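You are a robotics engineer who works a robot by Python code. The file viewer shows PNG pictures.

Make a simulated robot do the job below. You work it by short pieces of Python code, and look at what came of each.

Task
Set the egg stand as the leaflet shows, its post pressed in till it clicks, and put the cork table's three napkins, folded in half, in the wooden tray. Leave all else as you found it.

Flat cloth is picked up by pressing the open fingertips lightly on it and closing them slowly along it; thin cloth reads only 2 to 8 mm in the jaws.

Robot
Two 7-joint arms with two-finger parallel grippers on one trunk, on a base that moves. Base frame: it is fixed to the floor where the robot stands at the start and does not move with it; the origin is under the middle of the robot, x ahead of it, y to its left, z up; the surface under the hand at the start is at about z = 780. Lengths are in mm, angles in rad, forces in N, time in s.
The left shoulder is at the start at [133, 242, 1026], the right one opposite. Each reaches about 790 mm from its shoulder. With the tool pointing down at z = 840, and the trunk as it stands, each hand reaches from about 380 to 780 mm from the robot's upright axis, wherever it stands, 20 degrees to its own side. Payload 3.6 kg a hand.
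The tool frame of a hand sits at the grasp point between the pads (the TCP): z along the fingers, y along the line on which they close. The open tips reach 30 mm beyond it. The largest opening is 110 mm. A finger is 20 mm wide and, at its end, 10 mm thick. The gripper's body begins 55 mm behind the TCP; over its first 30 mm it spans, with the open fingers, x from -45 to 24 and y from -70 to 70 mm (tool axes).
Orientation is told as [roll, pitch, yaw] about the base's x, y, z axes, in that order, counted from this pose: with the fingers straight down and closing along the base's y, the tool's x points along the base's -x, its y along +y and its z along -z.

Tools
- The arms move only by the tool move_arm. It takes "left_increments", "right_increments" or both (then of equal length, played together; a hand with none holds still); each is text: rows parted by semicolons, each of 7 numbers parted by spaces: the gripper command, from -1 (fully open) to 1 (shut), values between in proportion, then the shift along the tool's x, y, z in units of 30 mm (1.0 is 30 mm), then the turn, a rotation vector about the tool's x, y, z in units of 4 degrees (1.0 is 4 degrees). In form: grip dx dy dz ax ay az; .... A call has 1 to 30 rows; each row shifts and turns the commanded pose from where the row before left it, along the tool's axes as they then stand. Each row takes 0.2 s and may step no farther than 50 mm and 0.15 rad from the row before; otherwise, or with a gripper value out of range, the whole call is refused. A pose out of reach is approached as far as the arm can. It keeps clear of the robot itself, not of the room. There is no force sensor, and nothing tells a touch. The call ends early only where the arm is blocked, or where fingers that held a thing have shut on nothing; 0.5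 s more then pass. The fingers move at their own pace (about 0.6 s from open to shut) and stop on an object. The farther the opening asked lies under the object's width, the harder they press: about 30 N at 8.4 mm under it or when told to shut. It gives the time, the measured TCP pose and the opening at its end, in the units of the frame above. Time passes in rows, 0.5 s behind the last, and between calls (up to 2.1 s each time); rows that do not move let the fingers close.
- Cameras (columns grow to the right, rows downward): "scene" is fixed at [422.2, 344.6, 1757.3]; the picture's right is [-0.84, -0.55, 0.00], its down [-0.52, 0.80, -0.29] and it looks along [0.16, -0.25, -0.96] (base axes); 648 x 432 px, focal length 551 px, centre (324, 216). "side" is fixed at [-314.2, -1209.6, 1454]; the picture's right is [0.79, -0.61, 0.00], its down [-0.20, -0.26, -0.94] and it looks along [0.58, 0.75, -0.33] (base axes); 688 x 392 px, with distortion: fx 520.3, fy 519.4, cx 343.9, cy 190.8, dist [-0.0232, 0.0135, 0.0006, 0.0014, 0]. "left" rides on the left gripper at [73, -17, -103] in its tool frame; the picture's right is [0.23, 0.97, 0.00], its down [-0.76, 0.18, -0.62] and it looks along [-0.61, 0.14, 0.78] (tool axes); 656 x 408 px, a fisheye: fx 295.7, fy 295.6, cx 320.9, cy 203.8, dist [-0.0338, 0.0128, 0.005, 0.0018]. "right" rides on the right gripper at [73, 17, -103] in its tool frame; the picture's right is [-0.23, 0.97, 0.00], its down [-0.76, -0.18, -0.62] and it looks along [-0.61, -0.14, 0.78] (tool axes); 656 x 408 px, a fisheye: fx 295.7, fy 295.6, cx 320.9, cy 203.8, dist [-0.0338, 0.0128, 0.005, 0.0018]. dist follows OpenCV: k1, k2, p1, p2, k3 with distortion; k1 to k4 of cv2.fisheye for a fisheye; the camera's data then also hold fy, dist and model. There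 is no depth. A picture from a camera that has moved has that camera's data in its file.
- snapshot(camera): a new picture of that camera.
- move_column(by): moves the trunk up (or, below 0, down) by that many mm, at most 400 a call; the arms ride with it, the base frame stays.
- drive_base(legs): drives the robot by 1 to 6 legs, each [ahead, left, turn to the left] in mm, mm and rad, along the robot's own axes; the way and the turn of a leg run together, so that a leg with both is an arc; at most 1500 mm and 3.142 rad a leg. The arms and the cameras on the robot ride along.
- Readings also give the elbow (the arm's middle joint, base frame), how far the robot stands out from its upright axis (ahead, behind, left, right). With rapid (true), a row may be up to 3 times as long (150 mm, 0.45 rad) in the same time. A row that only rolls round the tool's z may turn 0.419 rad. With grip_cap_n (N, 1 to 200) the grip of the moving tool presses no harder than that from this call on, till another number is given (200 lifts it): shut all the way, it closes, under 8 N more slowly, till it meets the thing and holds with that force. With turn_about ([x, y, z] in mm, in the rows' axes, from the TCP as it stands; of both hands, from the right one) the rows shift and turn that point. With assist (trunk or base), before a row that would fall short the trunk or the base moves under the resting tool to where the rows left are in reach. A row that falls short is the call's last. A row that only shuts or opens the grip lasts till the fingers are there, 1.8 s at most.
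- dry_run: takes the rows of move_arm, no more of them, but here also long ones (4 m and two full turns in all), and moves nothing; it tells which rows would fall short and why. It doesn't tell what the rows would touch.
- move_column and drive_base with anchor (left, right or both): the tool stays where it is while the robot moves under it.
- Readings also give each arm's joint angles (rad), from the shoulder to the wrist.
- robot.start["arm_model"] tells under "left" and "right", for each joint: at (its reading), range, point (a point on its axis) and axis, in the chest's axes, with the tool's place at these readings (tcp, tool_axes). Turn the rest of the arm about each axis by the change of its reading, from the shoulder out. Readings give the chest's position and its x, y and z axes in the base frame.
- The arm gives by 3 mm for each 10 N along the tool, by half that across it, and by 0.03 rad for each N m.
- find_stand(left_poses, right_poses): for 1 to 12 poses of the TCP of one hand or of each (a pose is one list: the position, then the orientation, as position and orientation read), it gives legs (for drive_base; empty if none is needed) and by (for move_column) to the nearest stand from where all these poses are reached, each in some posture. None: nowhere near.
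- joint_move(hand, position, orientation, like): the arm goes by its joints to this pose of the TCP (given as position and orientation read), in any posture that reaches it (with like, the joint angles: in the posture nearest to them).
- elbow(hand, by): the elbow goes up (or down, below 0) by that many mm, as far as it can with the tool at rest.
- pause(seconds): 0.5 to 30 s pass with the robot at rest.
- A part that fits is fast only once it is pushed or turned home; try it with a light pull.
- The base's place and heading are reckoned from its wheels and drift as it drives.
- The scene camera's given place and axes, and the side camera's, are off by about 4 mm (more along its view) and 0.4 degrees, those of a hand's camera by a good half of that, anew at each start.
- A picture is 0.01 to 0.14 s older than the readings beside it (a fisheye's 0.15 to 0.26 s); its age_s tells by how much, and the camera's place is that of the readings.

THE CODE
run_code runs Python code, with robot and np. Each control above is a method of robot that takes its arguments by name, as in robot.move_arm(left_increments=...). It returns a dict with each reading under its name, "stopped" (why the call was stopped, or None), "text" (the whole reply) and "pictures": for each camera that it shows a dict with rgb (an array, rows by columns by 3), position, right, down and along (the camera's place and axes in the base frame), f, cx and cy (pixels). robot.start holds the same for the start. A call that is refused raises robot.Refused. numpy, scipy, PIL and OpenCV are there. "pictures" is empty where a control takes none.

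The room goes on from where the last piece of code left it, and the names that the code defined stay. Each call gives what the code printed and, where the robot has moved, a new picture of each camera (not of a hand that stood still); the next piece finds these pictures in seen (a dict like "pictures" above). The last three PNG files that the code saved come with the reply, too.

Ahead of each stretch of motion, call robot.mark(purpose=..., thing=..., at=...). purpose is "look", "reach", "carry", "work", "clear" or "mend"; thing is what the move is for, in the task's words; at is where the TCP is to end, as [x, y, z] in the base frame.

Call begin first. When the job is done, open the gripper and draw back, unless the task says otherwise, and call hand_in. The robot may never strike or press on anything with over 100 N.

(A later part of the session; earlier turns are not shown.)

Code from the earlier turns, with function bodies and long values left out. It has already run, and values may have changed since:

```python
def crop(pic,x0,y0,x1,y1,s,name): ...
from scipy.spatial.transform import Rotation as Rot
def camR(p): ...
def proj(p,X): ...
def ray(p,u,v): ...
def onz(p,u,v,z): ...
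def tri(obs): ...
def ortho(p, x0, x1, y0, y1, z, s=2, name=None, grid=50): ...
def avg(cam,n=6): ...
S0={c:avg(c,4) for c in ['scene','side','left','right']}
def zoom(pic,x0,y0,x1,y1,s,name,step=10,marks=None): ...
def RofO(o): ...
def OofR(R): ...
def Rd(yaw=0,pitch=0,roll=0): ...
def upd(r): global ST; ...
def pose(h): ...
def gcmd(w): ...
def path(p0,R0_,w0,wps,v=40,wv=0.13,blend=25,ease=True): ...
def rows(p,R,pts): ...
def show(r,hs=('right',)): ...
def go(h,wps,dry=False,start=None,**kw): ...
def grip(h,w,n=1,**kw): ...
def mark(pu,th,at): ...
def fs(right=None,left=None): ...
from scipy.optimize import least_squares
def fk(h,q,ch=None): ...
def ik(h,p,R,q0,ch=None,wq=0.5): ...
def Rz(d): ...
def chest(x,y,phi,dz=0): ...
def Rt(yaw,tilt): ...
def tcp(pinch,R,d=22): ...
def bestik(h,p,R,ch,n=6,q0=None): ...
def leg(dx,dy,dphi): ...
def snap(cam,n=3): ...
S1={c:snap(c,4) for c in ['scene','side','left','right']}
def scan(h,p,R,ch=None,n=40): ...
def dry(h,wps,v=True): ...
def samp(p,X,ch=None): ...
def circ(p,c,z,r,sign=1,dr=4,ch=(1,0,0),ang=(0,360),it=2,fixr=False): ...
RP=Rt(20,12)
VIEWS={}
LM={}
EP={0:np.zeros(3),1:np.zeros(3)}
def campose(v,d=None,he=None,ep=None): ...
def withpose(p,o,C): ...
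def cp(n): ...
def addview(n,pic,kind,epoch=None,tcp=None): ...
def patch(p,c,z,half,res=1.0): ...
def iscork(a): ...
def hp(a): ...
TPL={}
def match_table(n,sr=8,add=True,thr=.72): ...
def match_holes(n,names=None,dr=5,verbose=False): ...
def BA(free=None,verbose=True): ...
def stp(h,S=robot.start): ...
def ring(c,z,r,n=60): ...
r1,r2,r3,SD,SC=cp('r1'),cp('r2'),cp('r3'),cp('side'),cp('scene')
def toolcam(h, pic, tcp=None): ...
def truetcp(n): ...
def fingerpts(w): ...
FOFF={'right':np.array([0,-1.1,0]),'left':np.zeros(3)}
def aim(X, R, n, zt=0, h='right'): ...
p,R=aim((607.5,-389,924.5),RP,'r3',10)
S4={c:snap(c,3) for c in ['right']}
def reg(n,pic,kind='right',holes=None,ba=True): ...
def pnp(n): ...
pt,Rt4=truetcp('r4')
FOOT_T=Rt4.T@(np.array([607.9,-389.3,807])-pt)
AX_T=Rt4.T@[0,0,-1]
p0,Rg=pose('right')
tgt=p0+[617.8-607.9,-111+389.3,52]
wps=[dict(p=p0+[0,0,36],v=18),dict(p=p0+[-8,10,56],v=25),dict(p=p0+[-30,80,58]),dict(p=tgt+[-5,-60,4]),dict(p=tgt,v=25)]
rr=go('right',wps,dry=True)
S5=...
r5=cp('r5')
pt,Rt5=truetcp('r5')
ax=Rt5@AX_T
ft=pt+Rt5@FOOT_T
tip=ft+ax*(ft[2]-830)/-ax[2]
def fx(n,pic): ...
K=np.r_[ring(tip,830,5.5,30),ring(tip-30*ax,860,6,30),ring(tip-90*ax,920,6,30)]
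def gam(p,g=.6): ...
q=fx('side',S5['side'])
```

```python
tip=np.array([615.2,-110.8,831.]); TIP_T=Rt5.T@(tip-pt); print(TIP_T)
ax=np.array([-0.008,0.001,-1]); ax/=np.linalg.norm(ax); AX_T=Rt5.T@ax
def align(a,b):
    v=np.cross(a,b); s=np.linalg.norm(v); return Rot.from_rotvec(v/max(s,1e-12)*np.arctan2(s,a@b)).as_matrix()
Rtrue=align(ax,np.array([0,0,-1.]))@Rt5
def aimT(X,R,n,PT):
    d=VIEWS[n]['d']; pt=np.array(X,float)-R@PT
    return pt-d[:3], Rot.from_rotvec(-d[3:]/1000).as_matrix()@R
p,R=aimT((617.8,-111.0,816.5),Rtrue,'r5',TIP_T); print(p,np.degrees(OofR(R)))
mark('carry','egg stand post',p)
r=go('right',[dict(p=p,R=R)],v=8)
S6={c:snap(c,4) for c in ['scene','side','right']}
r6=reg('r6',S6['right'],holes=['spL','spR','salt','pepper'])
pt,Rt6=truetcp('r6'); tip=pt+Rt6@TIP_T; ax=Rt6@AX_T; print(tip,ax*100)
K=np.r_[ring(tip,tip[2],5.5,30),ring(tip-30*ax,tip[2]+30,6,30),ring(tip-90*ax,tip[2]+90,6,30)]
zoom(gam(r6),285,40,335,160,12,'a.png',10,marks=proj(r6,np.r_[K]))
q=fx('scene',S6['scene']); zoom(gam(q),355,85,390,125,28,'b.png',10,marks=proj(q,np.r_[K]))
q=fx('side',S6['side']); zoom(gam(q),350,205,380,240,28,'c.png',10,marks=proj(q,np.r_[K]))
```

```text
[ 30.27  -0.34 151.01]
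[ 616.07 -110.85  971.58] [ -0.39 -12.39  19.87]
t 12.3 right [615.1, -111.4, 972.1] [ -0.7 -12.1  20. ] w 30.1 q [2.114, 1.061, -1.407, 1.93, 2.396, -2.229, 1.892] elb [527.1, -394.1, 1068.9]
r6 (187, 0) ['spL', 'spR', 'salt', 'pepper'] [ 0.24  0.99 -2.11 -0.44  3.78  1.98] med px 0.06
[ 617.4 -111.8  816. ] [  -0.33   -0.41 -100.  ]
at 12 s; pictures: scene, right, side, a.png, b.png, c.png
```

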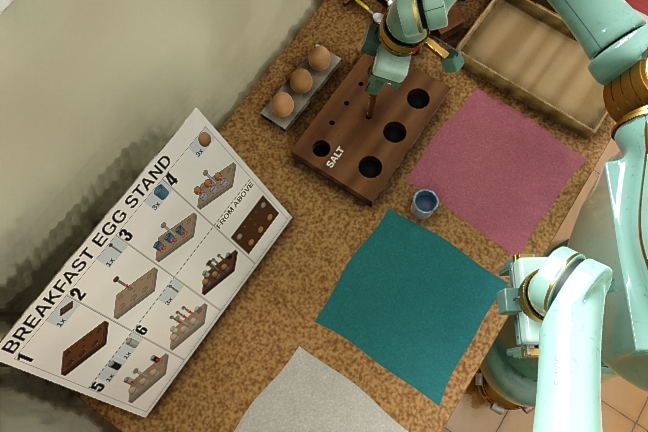

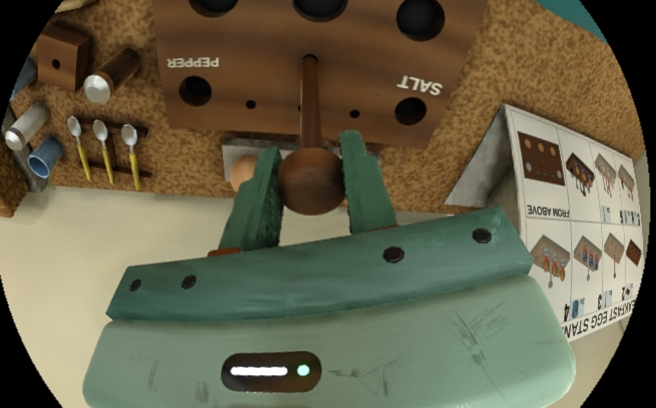

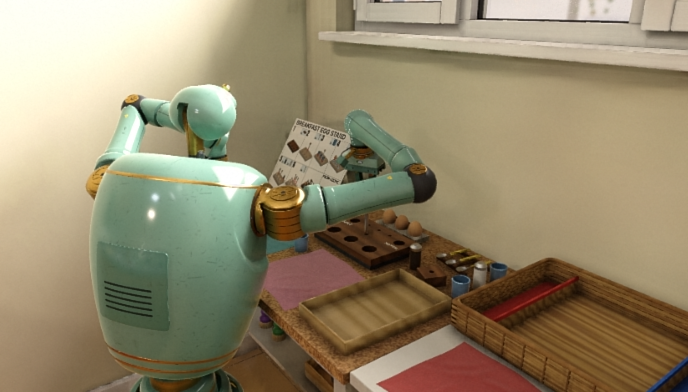

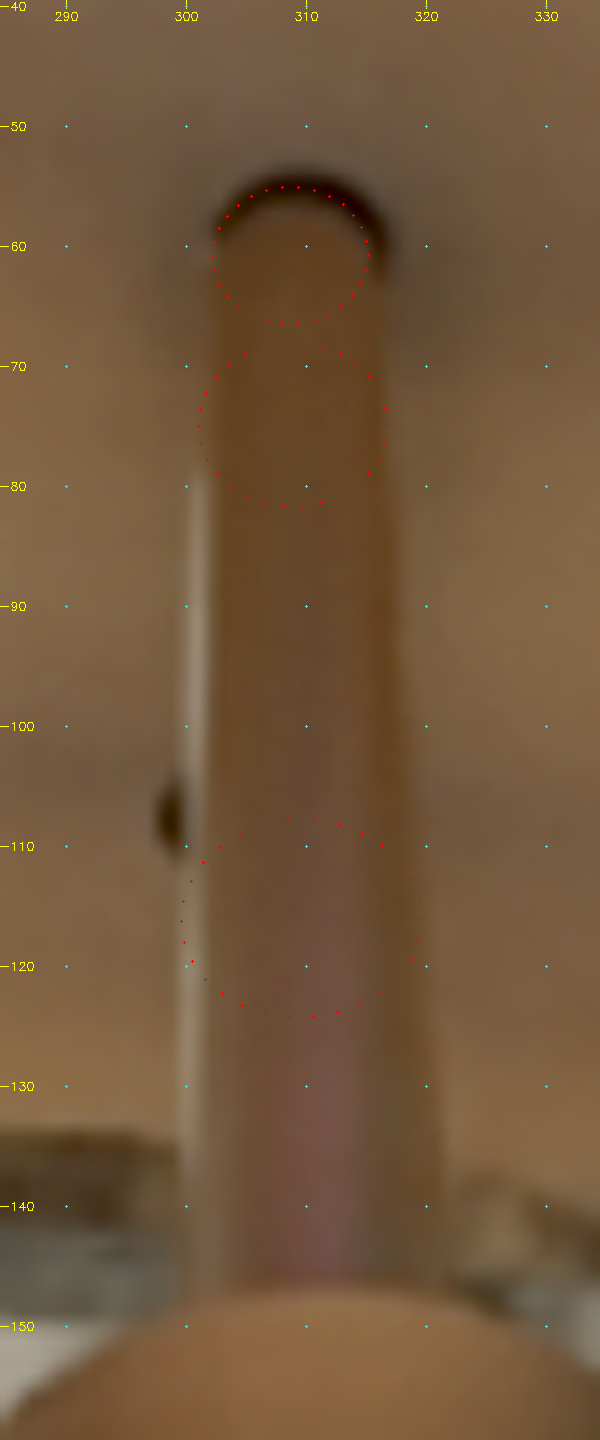

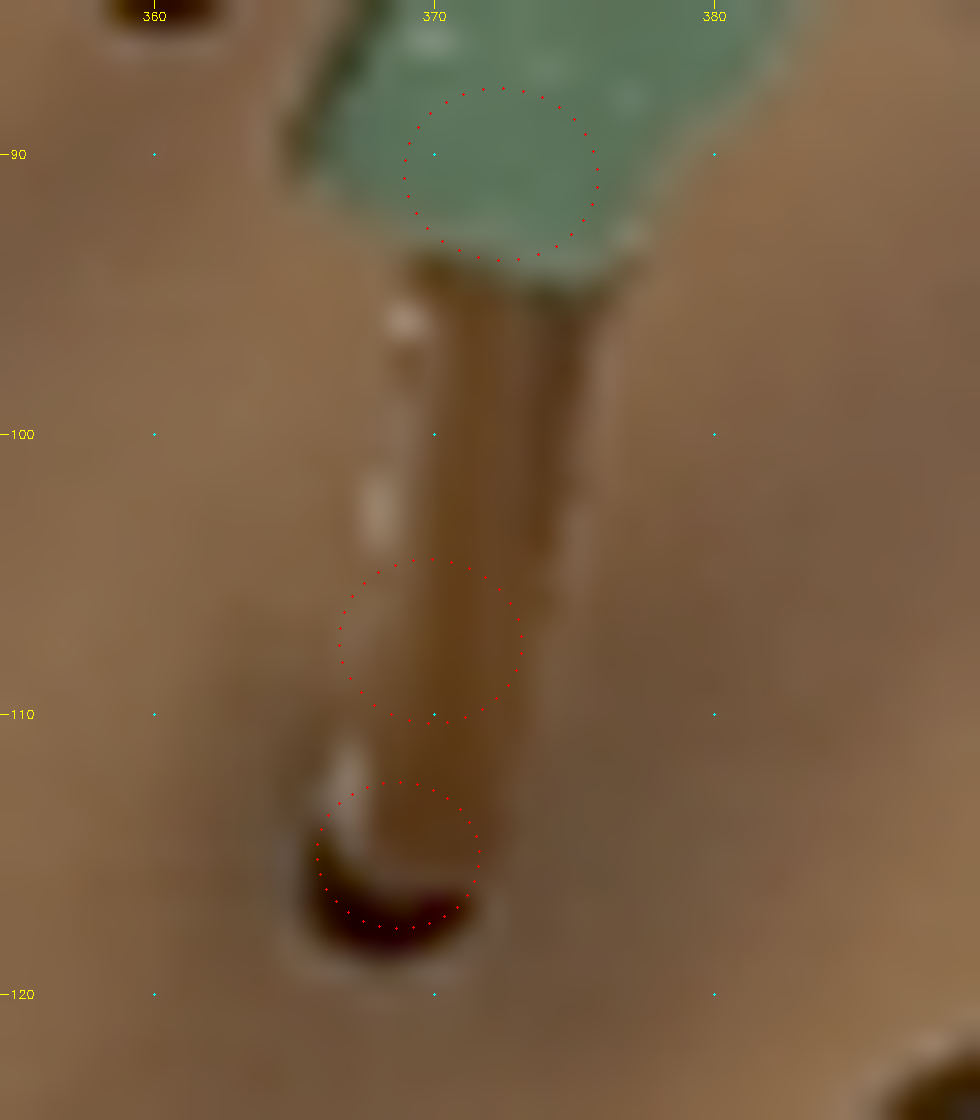

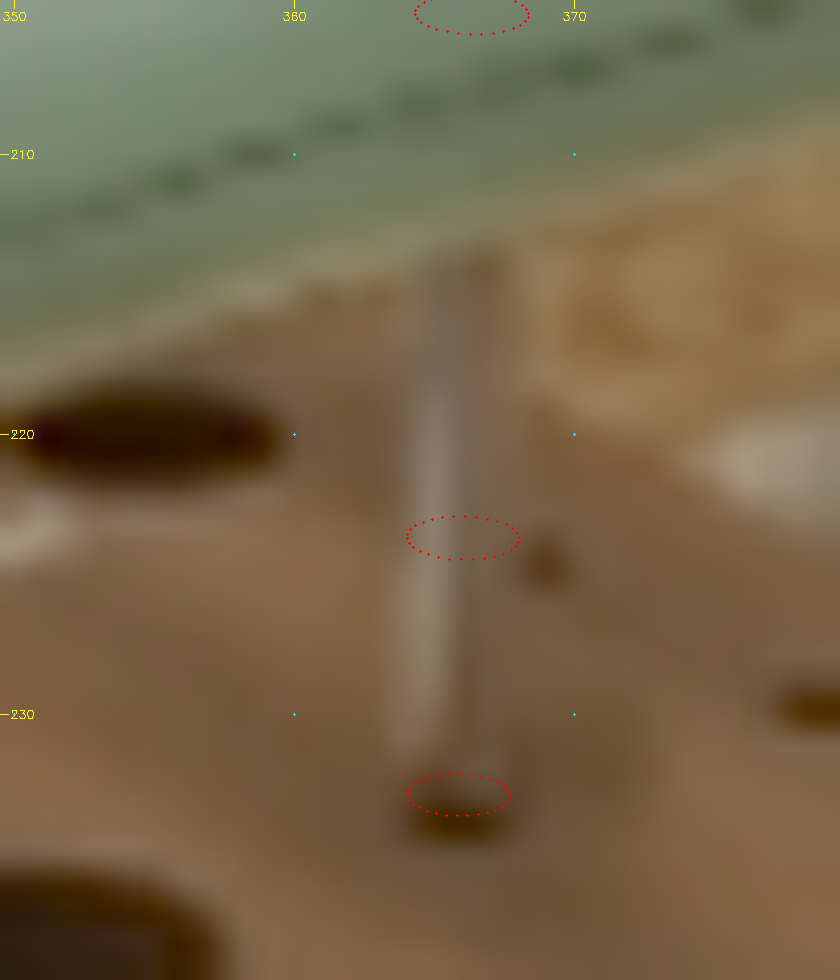

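```python
p0,Rg=pose('right')
tgt=p0+[0.9,0.7,-22]
mark('work','egg stand post',tgt)
r=go('right',[dict(p=p0+[0.9,0.7,-1.5],n=1),dict(p=tgt)],v=5)
def chk(n):
    S=snap('right',3); q=reg(n,S,holes=['spL','spR','salt','pepper']); pt,Rr=truetcp(n); print('true tcp',pt,np.degrees(OofR(Rr)),'tip if no slip',pt+Rr@TIP_T); return q
r7=chk('r7')
zoom(gam(r7),260,40,360,220,8,'a.png',10)
zoom(gam(r6),260,40,360,220,8,'b.png',10)
```

```text
t 14.1 right [616.6, -111.1, 950.3] [ -0.7 -12.1  19.9] w 30.1 q [2.051, 1.075, -1.4, 1.957, 2.32, -2.173, 1.864] elb [526.9, -397.1, 1057.9]
r7 (166, 2) ['spL', 'spR', 'salt', 'pepper'] [-0.52  0.39 -0.45 -0.46  4.81  2.4 ] med px 0.07
true tcp [ 616.08 -110.71  949.85] [ -0.62 -11.82  20.  ] tip if no slip [ 617.99 -112.11  795.86]
at 14 s; pictures: scene, right, side, a.png, b.png
```

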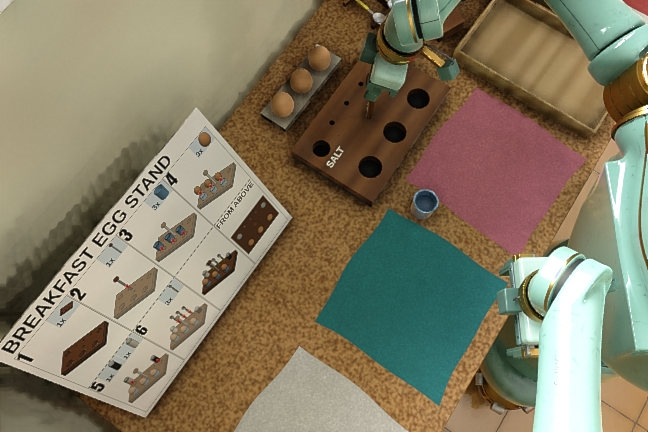

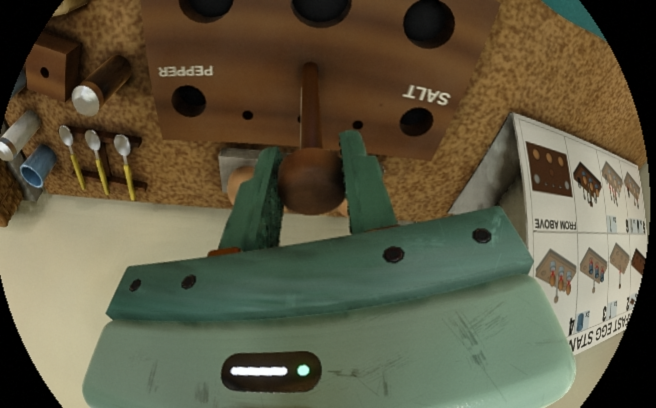

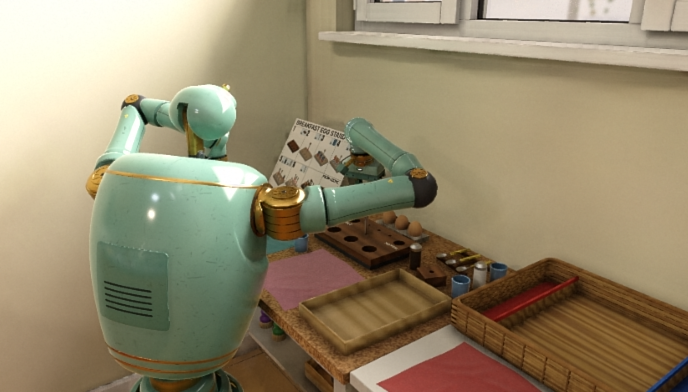

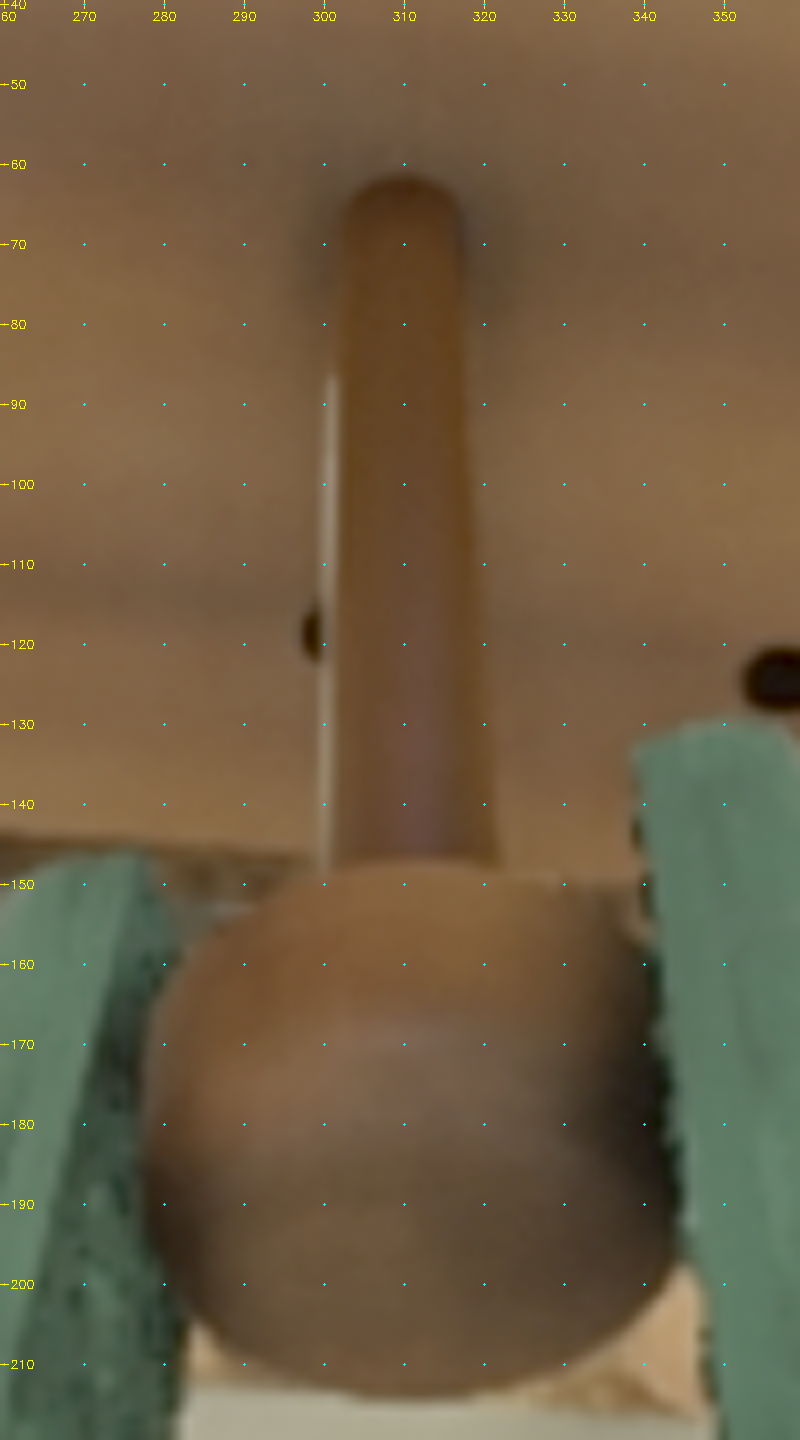

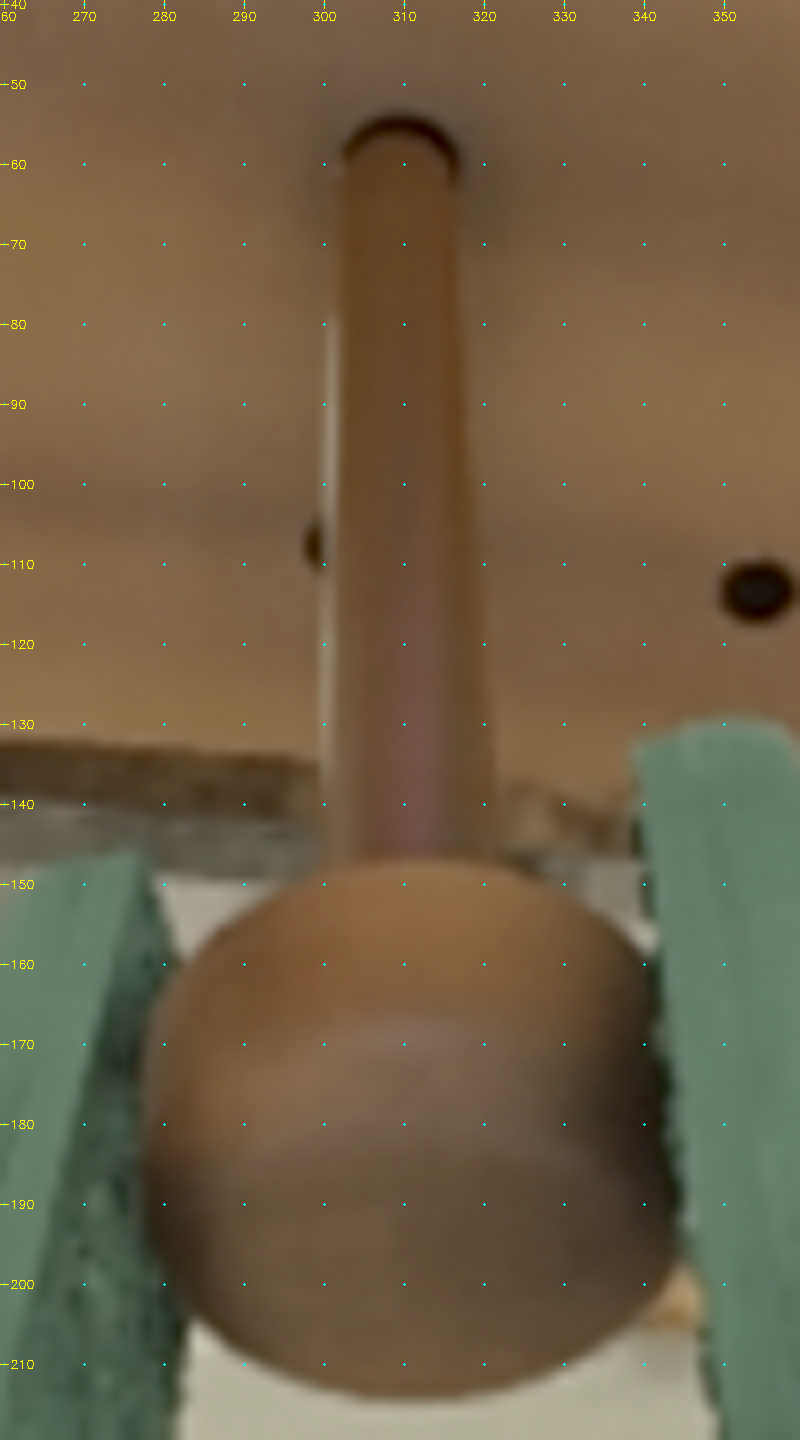

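```python
p0,Rg=pose('right'); tgt=p0+[0,0.3,-15]
mark('work','egg stand post',tgt)
r=go('right',[dict(p=tgt)],v=4); print(tgt, r['text'][-400:])
r8=chk('r8')
zoom(gam(r8),260,40,360,220,8,'a.png',10)
```

```text
t 15.4 right [616.2, -110.6, 945.7] [ -0.9 -12.8  19.9] w 30.1 q [2.032, 1.077, -1.396, 1.963, 2.286, -2.155, 1.857] elb [528.0, -396.9, 1054.9]
[ 616.6 -110.8  935.3] -1.396, 1.963, 2.286, -2.155, 1.857]
right_elbow: [528.0, -396.9, 1054.9]
right joints allow a turn about the tool's z of: [1.222, -5.236]
trunk travel left (down, up): [-146.0, 617.0]
robot x, y, heading: [-0.7, -143.9, 0.585]
stands out: [570.0, 310.0, 420.0, 570.0]
chest position: [91.9, -81.4, 1032.7]
chest axes: [[0.7927, 0.5209, -0.3168], [-0.5493, 0.8356, -0.0006], [0.2644, 0.1745, 0.9485]]
r8 (158, 2) ['spL', 'spR', 'salt', 'pepper'] [-0.77  0.09 -0.96 -0.26  5.88  2.53] med px 0.06
true tcp [ 615.43 -110.51  944.74] [ -0.81 -12.46  20.06] tip if no slip [ 619.11 -111.81  790.78]
at 15 s; pictures: scene, right, side, a.png
```

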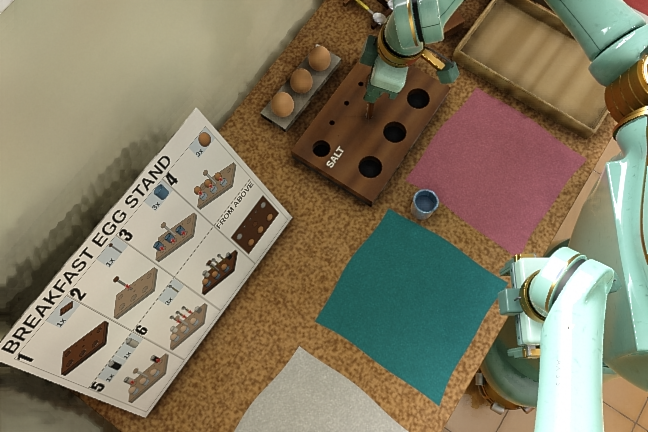

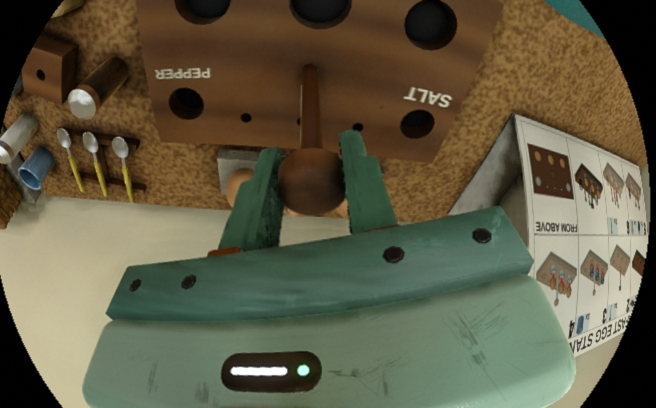

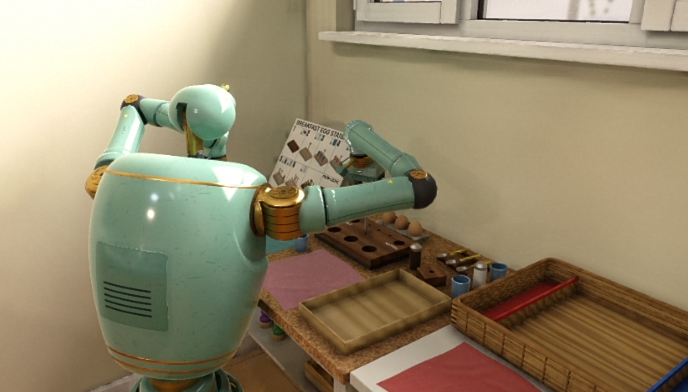

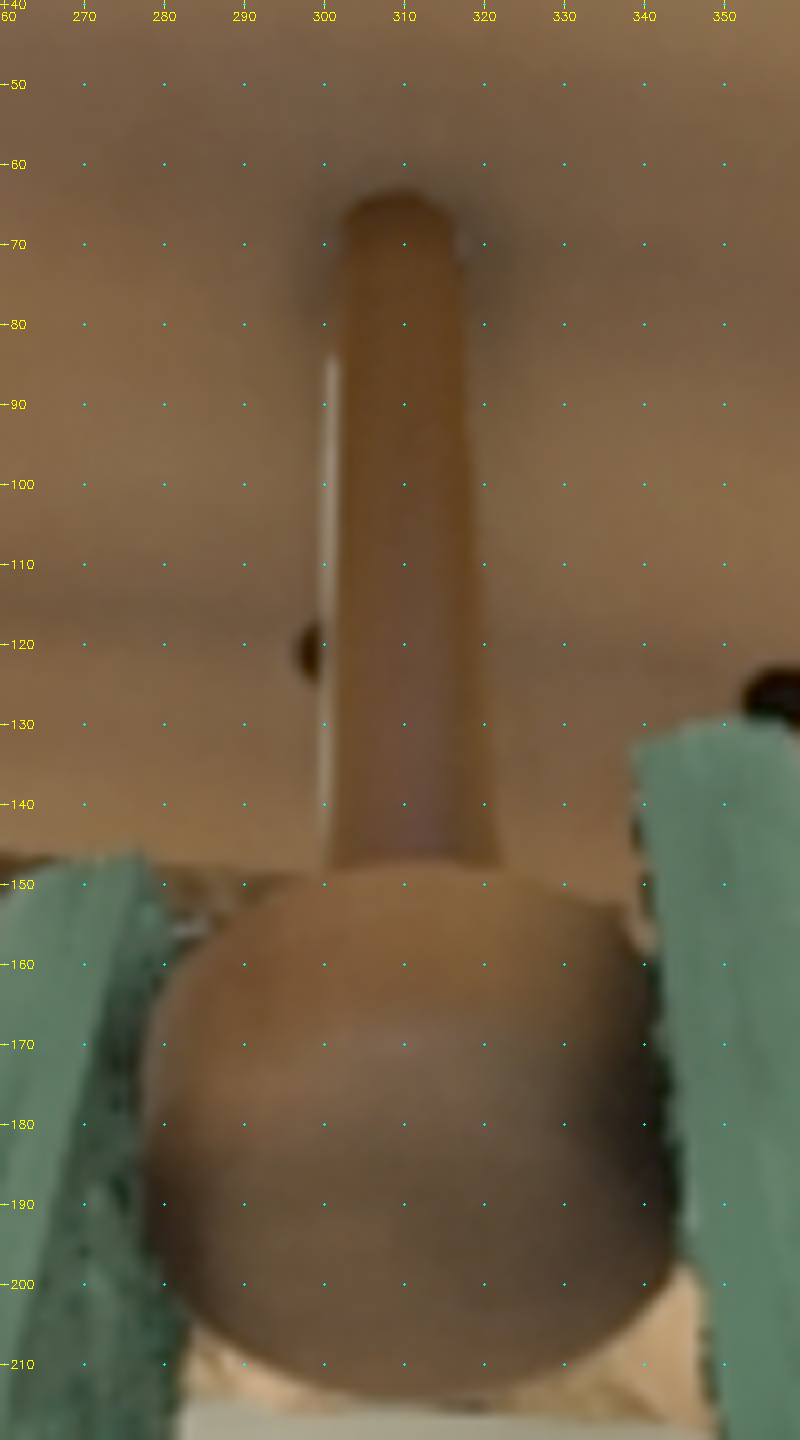

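```python
p0,Rg=pose('right')
mark('work','egg stand post',p0+[0,0,-5])
r=go('right',[dict(p=p0+[0,0,-5])],v=2.5)
r9=chk('r9')
zoom(gam(r9),260,40,360,220,8,'a.png',10)
```

```text
t 16.6 right [615.9, -110.5, 944.1] [ -0.7 -13.2  19.8] w 30.4 q [2.023, 1.082, -1.391, 1.972, 2.272, -2.145, 1.854] elb [527.0, -398.9, 1053.9]
r9 (157, 0) ['spL', 'spR', 'salt', 'pepper'] [-0.89  0.13 -0.61  0.46  4.53  2.64] med px 0.06
true tcp [ 615.01 -110.37  943.49] [ -0.57 -13.    19.95] tip if no slip [ 619.84 -110.58  789.55]
at 17 s; pictures: scene, side, a.png
```

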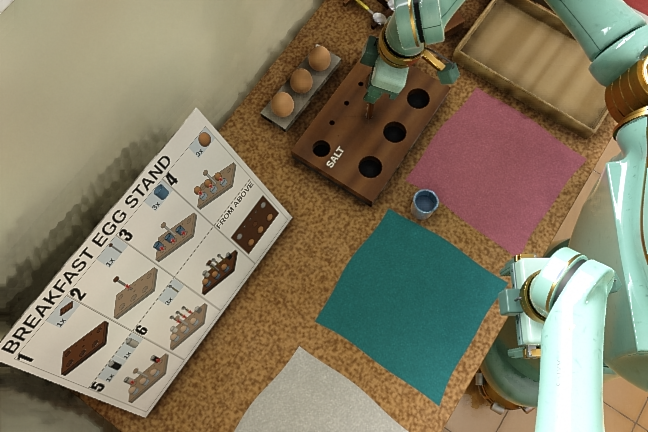

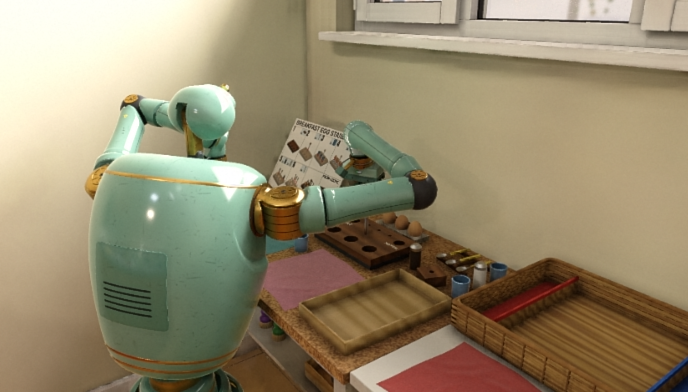

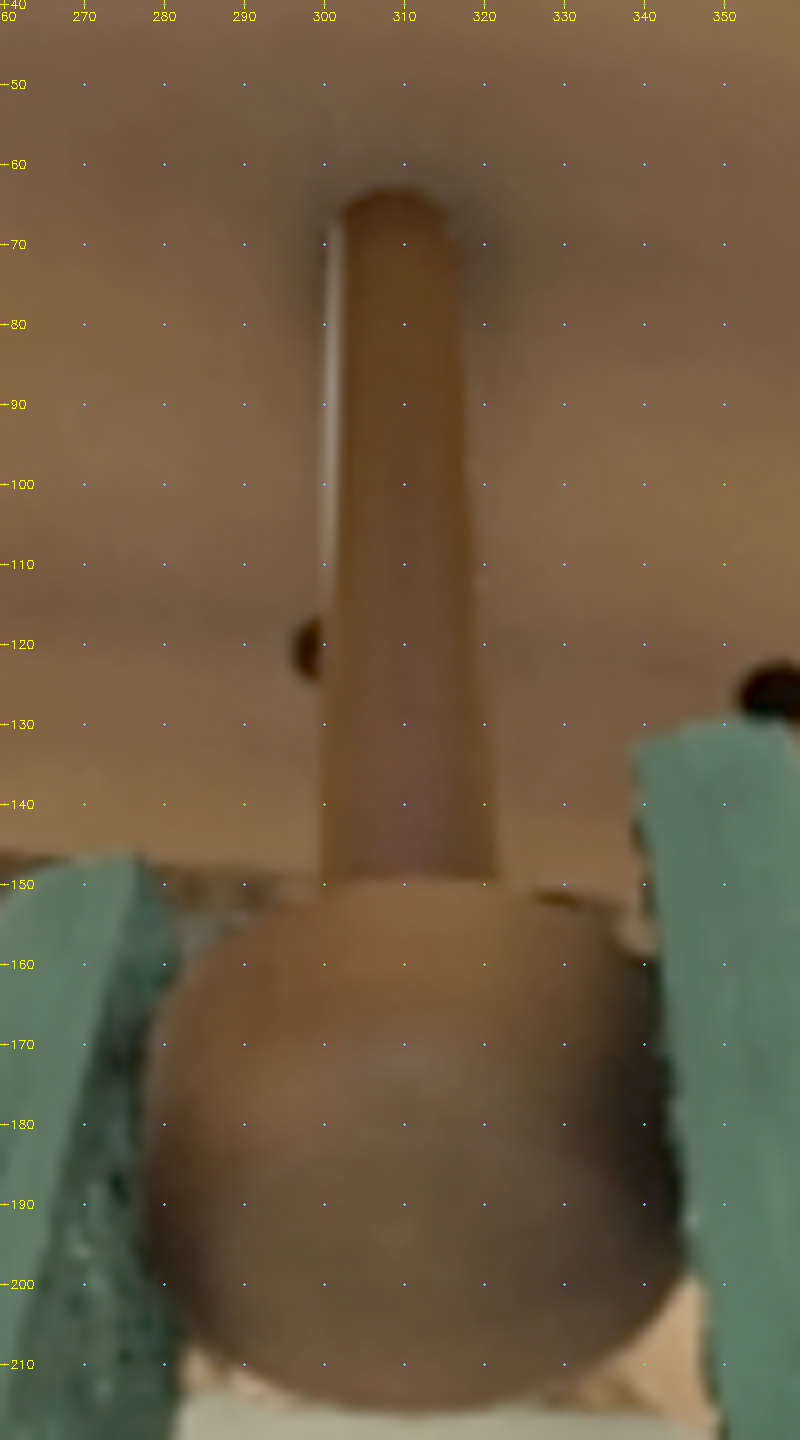

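```python
p0,Rg=pose('right')
mark('work','egg stand post',p0+[0,0,3])
r=go('right',[dict(p=p0+[0,0,17.7])],v=6)
r10=chk('r10')
zoom(gam(r10),260,40,360,220,8,'a.png',10)
```

```text
t 17.8 right [616.5, -110.5, 944.1] [ -0.6 -12.2  19.8] w 30.1 q [2.039, 1.08, -1.4, 1.967, 2.299, -2.155, 1.861] elb [526.9, -398.1, 1055.1]
r10 (157, 0) ['spL', 'spR', 'salt', 'pepper'] [-0.95  0.12 -1.05  1.33  0.66  2.55] med px 0.07
true tcp [ 615.55 -110.38  943.05] [ -0.54 -12.19  19.89] tip if no slip [ 618.32 -111.27  789.07]
at 18 s; pictures: scene, side, a.png
```

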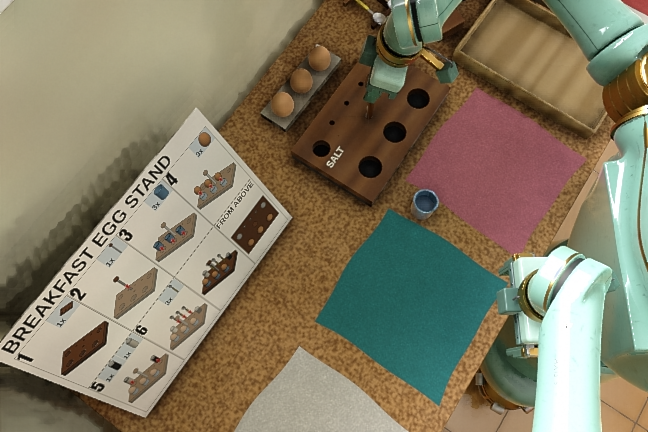

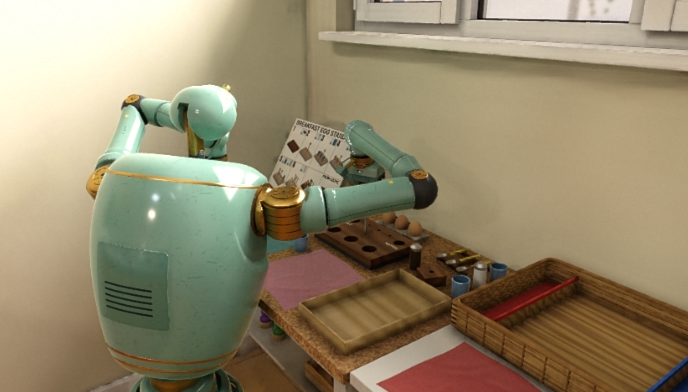

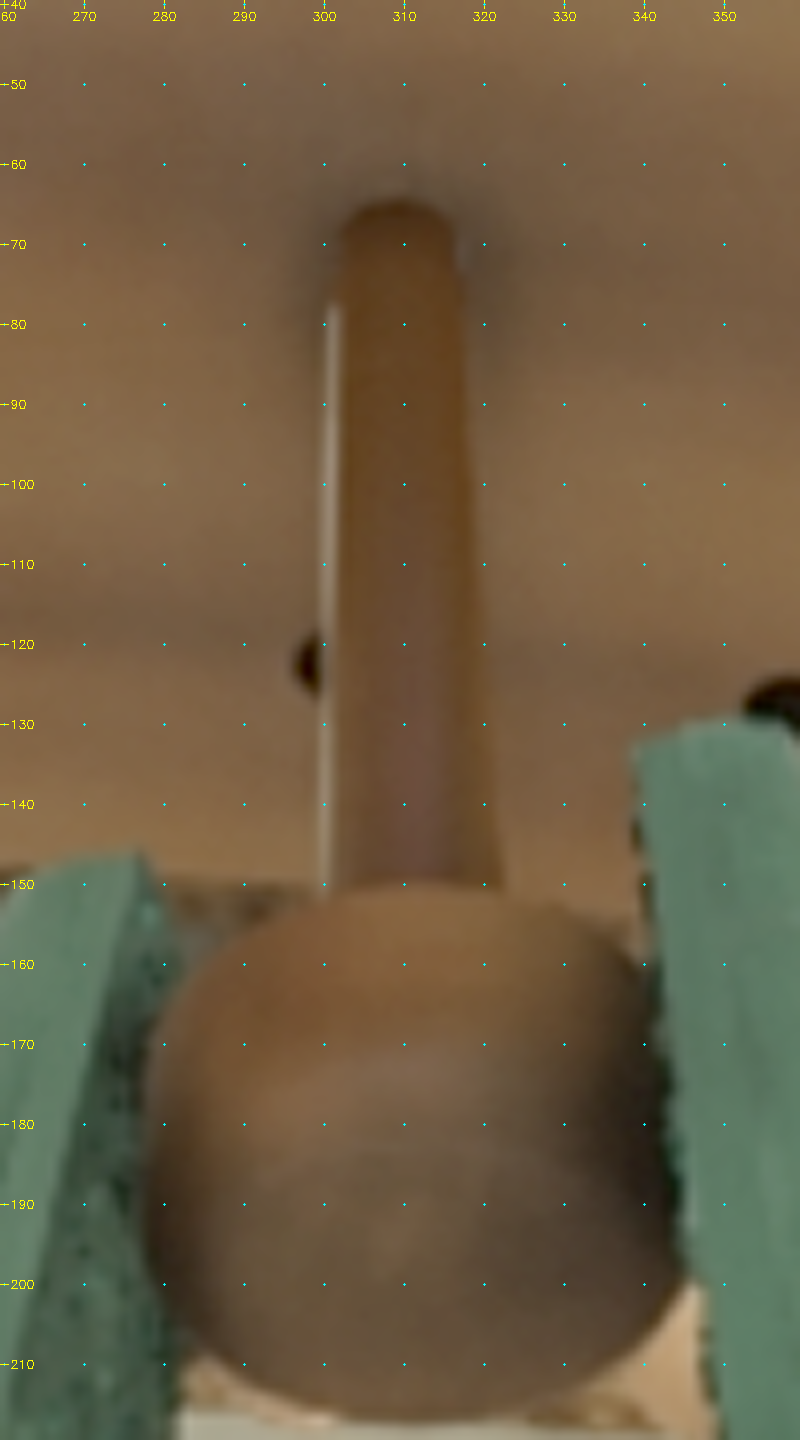

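```python
p0,Rg=pose('right')
mark('clear','egg stand post',p0)
r=grip('right',62)
r11=chk('r11')
zoom(gam(r11),240,40,380,230,7,'a.png',10)
for k,v in {'cup1':[(SC,425.4,200.5),(SD,300.5,234.8),(cp('r0'),598.8,43)]}.items(): print(k,*tri(v))
```

```text
t 18.8 right [617.0, -110.5, 947.7] [ -0.6 -12.2  19.8] w 62.1 q [2.044, 1.077, -1.4, 1.957, 2.307, -2.162, 1.859] elb [528.3, -397.0, 1056.9]
r11 (140, 2) ['spL', 'spR', 'salt', 'pepper'] [-0.96  0.05 -0.75  0.47  3.33  2.23] med px 0.06
true tcp [ 616.04 -110.45  946.95] [ -0.54 -12.03  19.88] tip if no slip [ 618.41 -111.47  792.96]
cup1 [442.27 -18.91 823.77] [0.5, 1.0, 0.8]
at 19 s; pictures: scene, right, side, a.png
```

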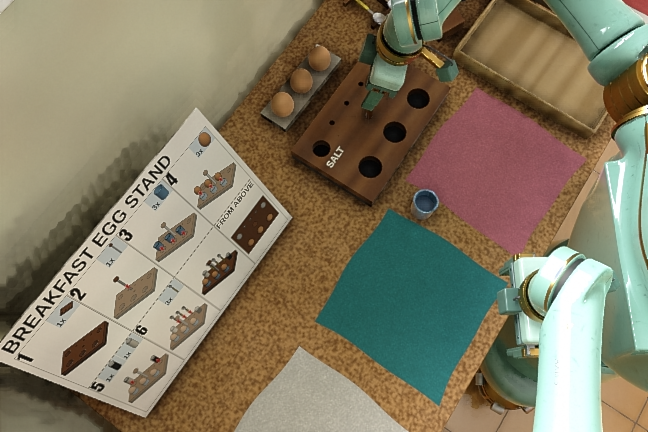

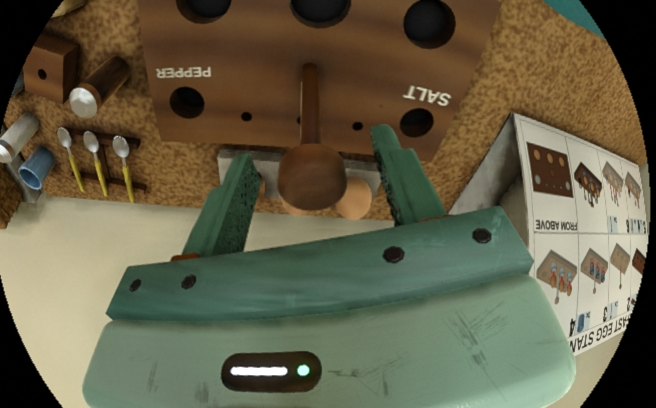

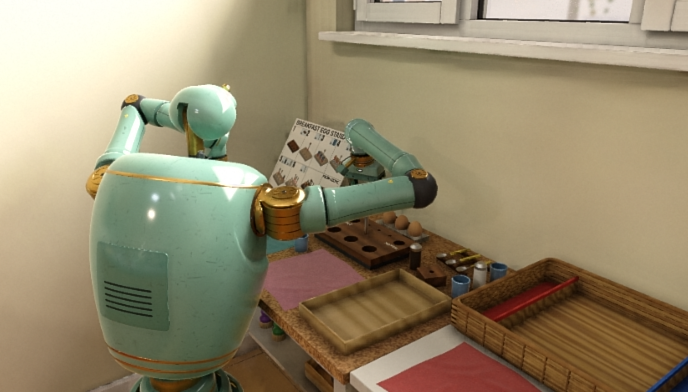

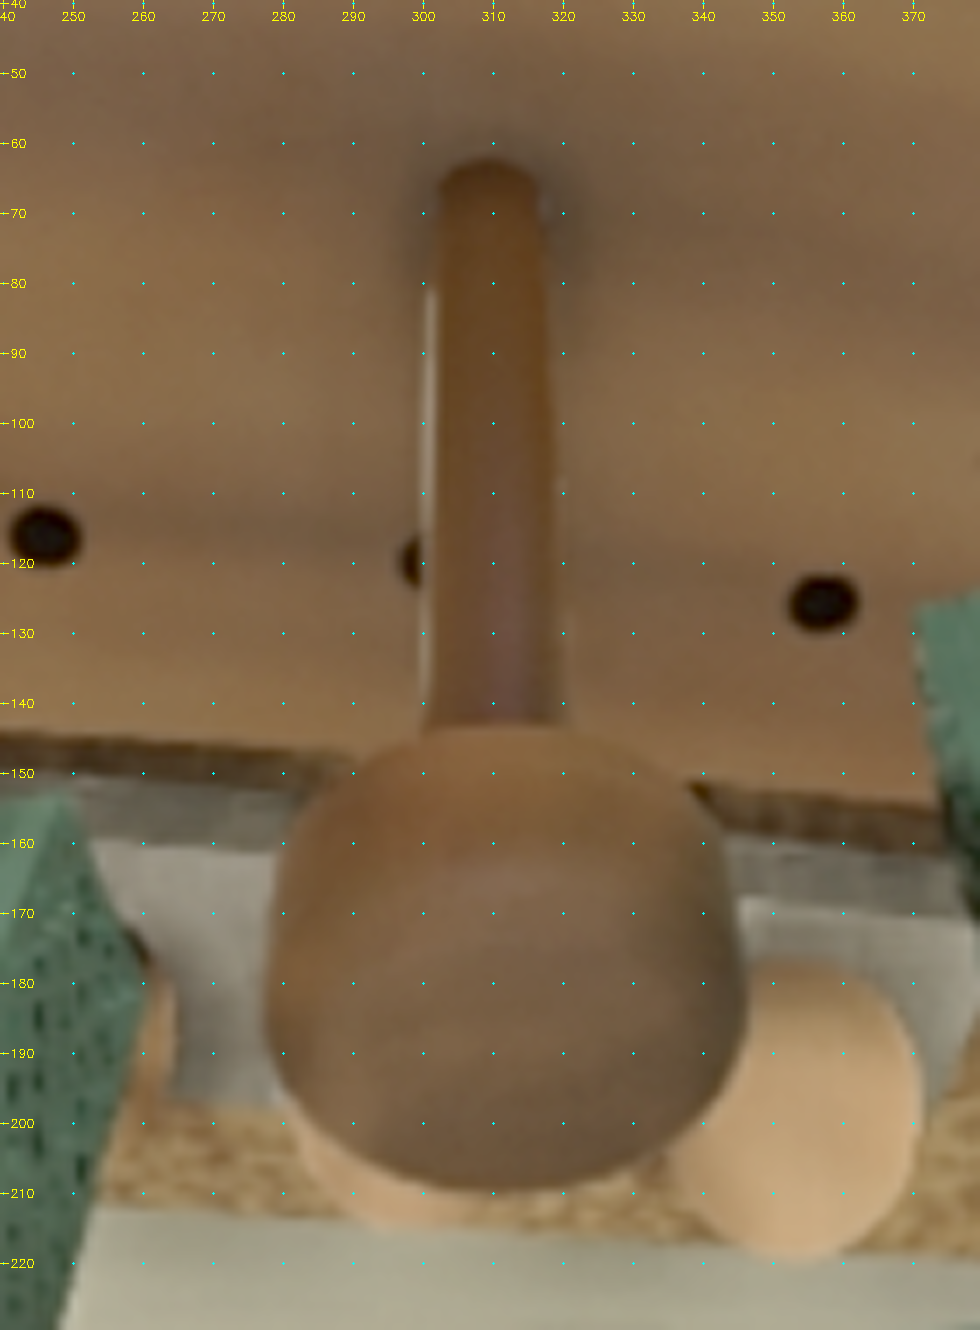

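```python
def box(x0,x1,y0,y1,z0,z1,s=4):
    L=[]
    for a in (x0,x1):
        for b in (y0,y1): L+=[(a,b,z) for z in np.arange(z0,z1+.1,s)]
        for c in (z0,z1): L+=[(a,y,c) for y in np.arange(y0,y1+.1,s)]
    for b in (y0,y1):
        for c in (z0,z1): L+=[(x,b,c) for x in np.arange(x0,x1+.1,s)]
    return np.array(L,float)
def T2W(n,X): p,R=truetcp(n); return X@R.T+p
HB=np.r_[box(-45,24,-70,70,-85,-55),box(63,83,7,27,-113,-93)]
q=fx('scene',S1['scene']); zoom(q,380,0,510,130,9,'a.png',10,marks=proj(q,T2W('r1',HB)))
q=fx('side',S0['side']); zoom(q,220,110,300,200,12,'b.png',10,marks=proj(q,T2W('l0',HB*[1,-1,1])))
q=fx('side',S1['side']); zoom(q,330,110,420,220,11,'c.png',10,marks=proj(q,T2W('r1',HB)))
def rimfit(views,c,z,r,ch=(.3,.3,.4)):
    # brightest ridge of a cup's rim, over several views
    best=None
    def score(x):
        X=ring(x[:2],x[2],x[3],48); Xi=ring(x[:2],x[2],x[3]-3,48)
        return -sum(np.minimum(samp(p,X,ch)-samp(p,Xi,ch),70).mean() for p in views)
    from scipy.optimize import minimize
    s=minimize(score,[*c,z,r],method='Nelder-Mead',options=dict(initial_simplex=np.array([*c,z,r])+np.r_[np.zeros((1,4)),np.eye(4)],xatol=.05,fatol=.05)); return s.x
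print(rimfit([cp('r1'),cp('r2'),SC],(442.3,-19),823,19.5))
print(rimfit([cp('r2'),cp('r3'),cp('r4')],(612.5,-481.7),823,19.5))
print(rimfit([cp('r1'),cp('r3'),cp('r5')],(746.3,-495.7),822,19.5))
```

```text
[442.26 -18.61 823.47  20.66]
[ 612.86 -482.3   822.91   20.67]
[ 746.21 -495.6   823.51   20.4 ]
at 19 s; pictures: a.png, b.png, c.png
```

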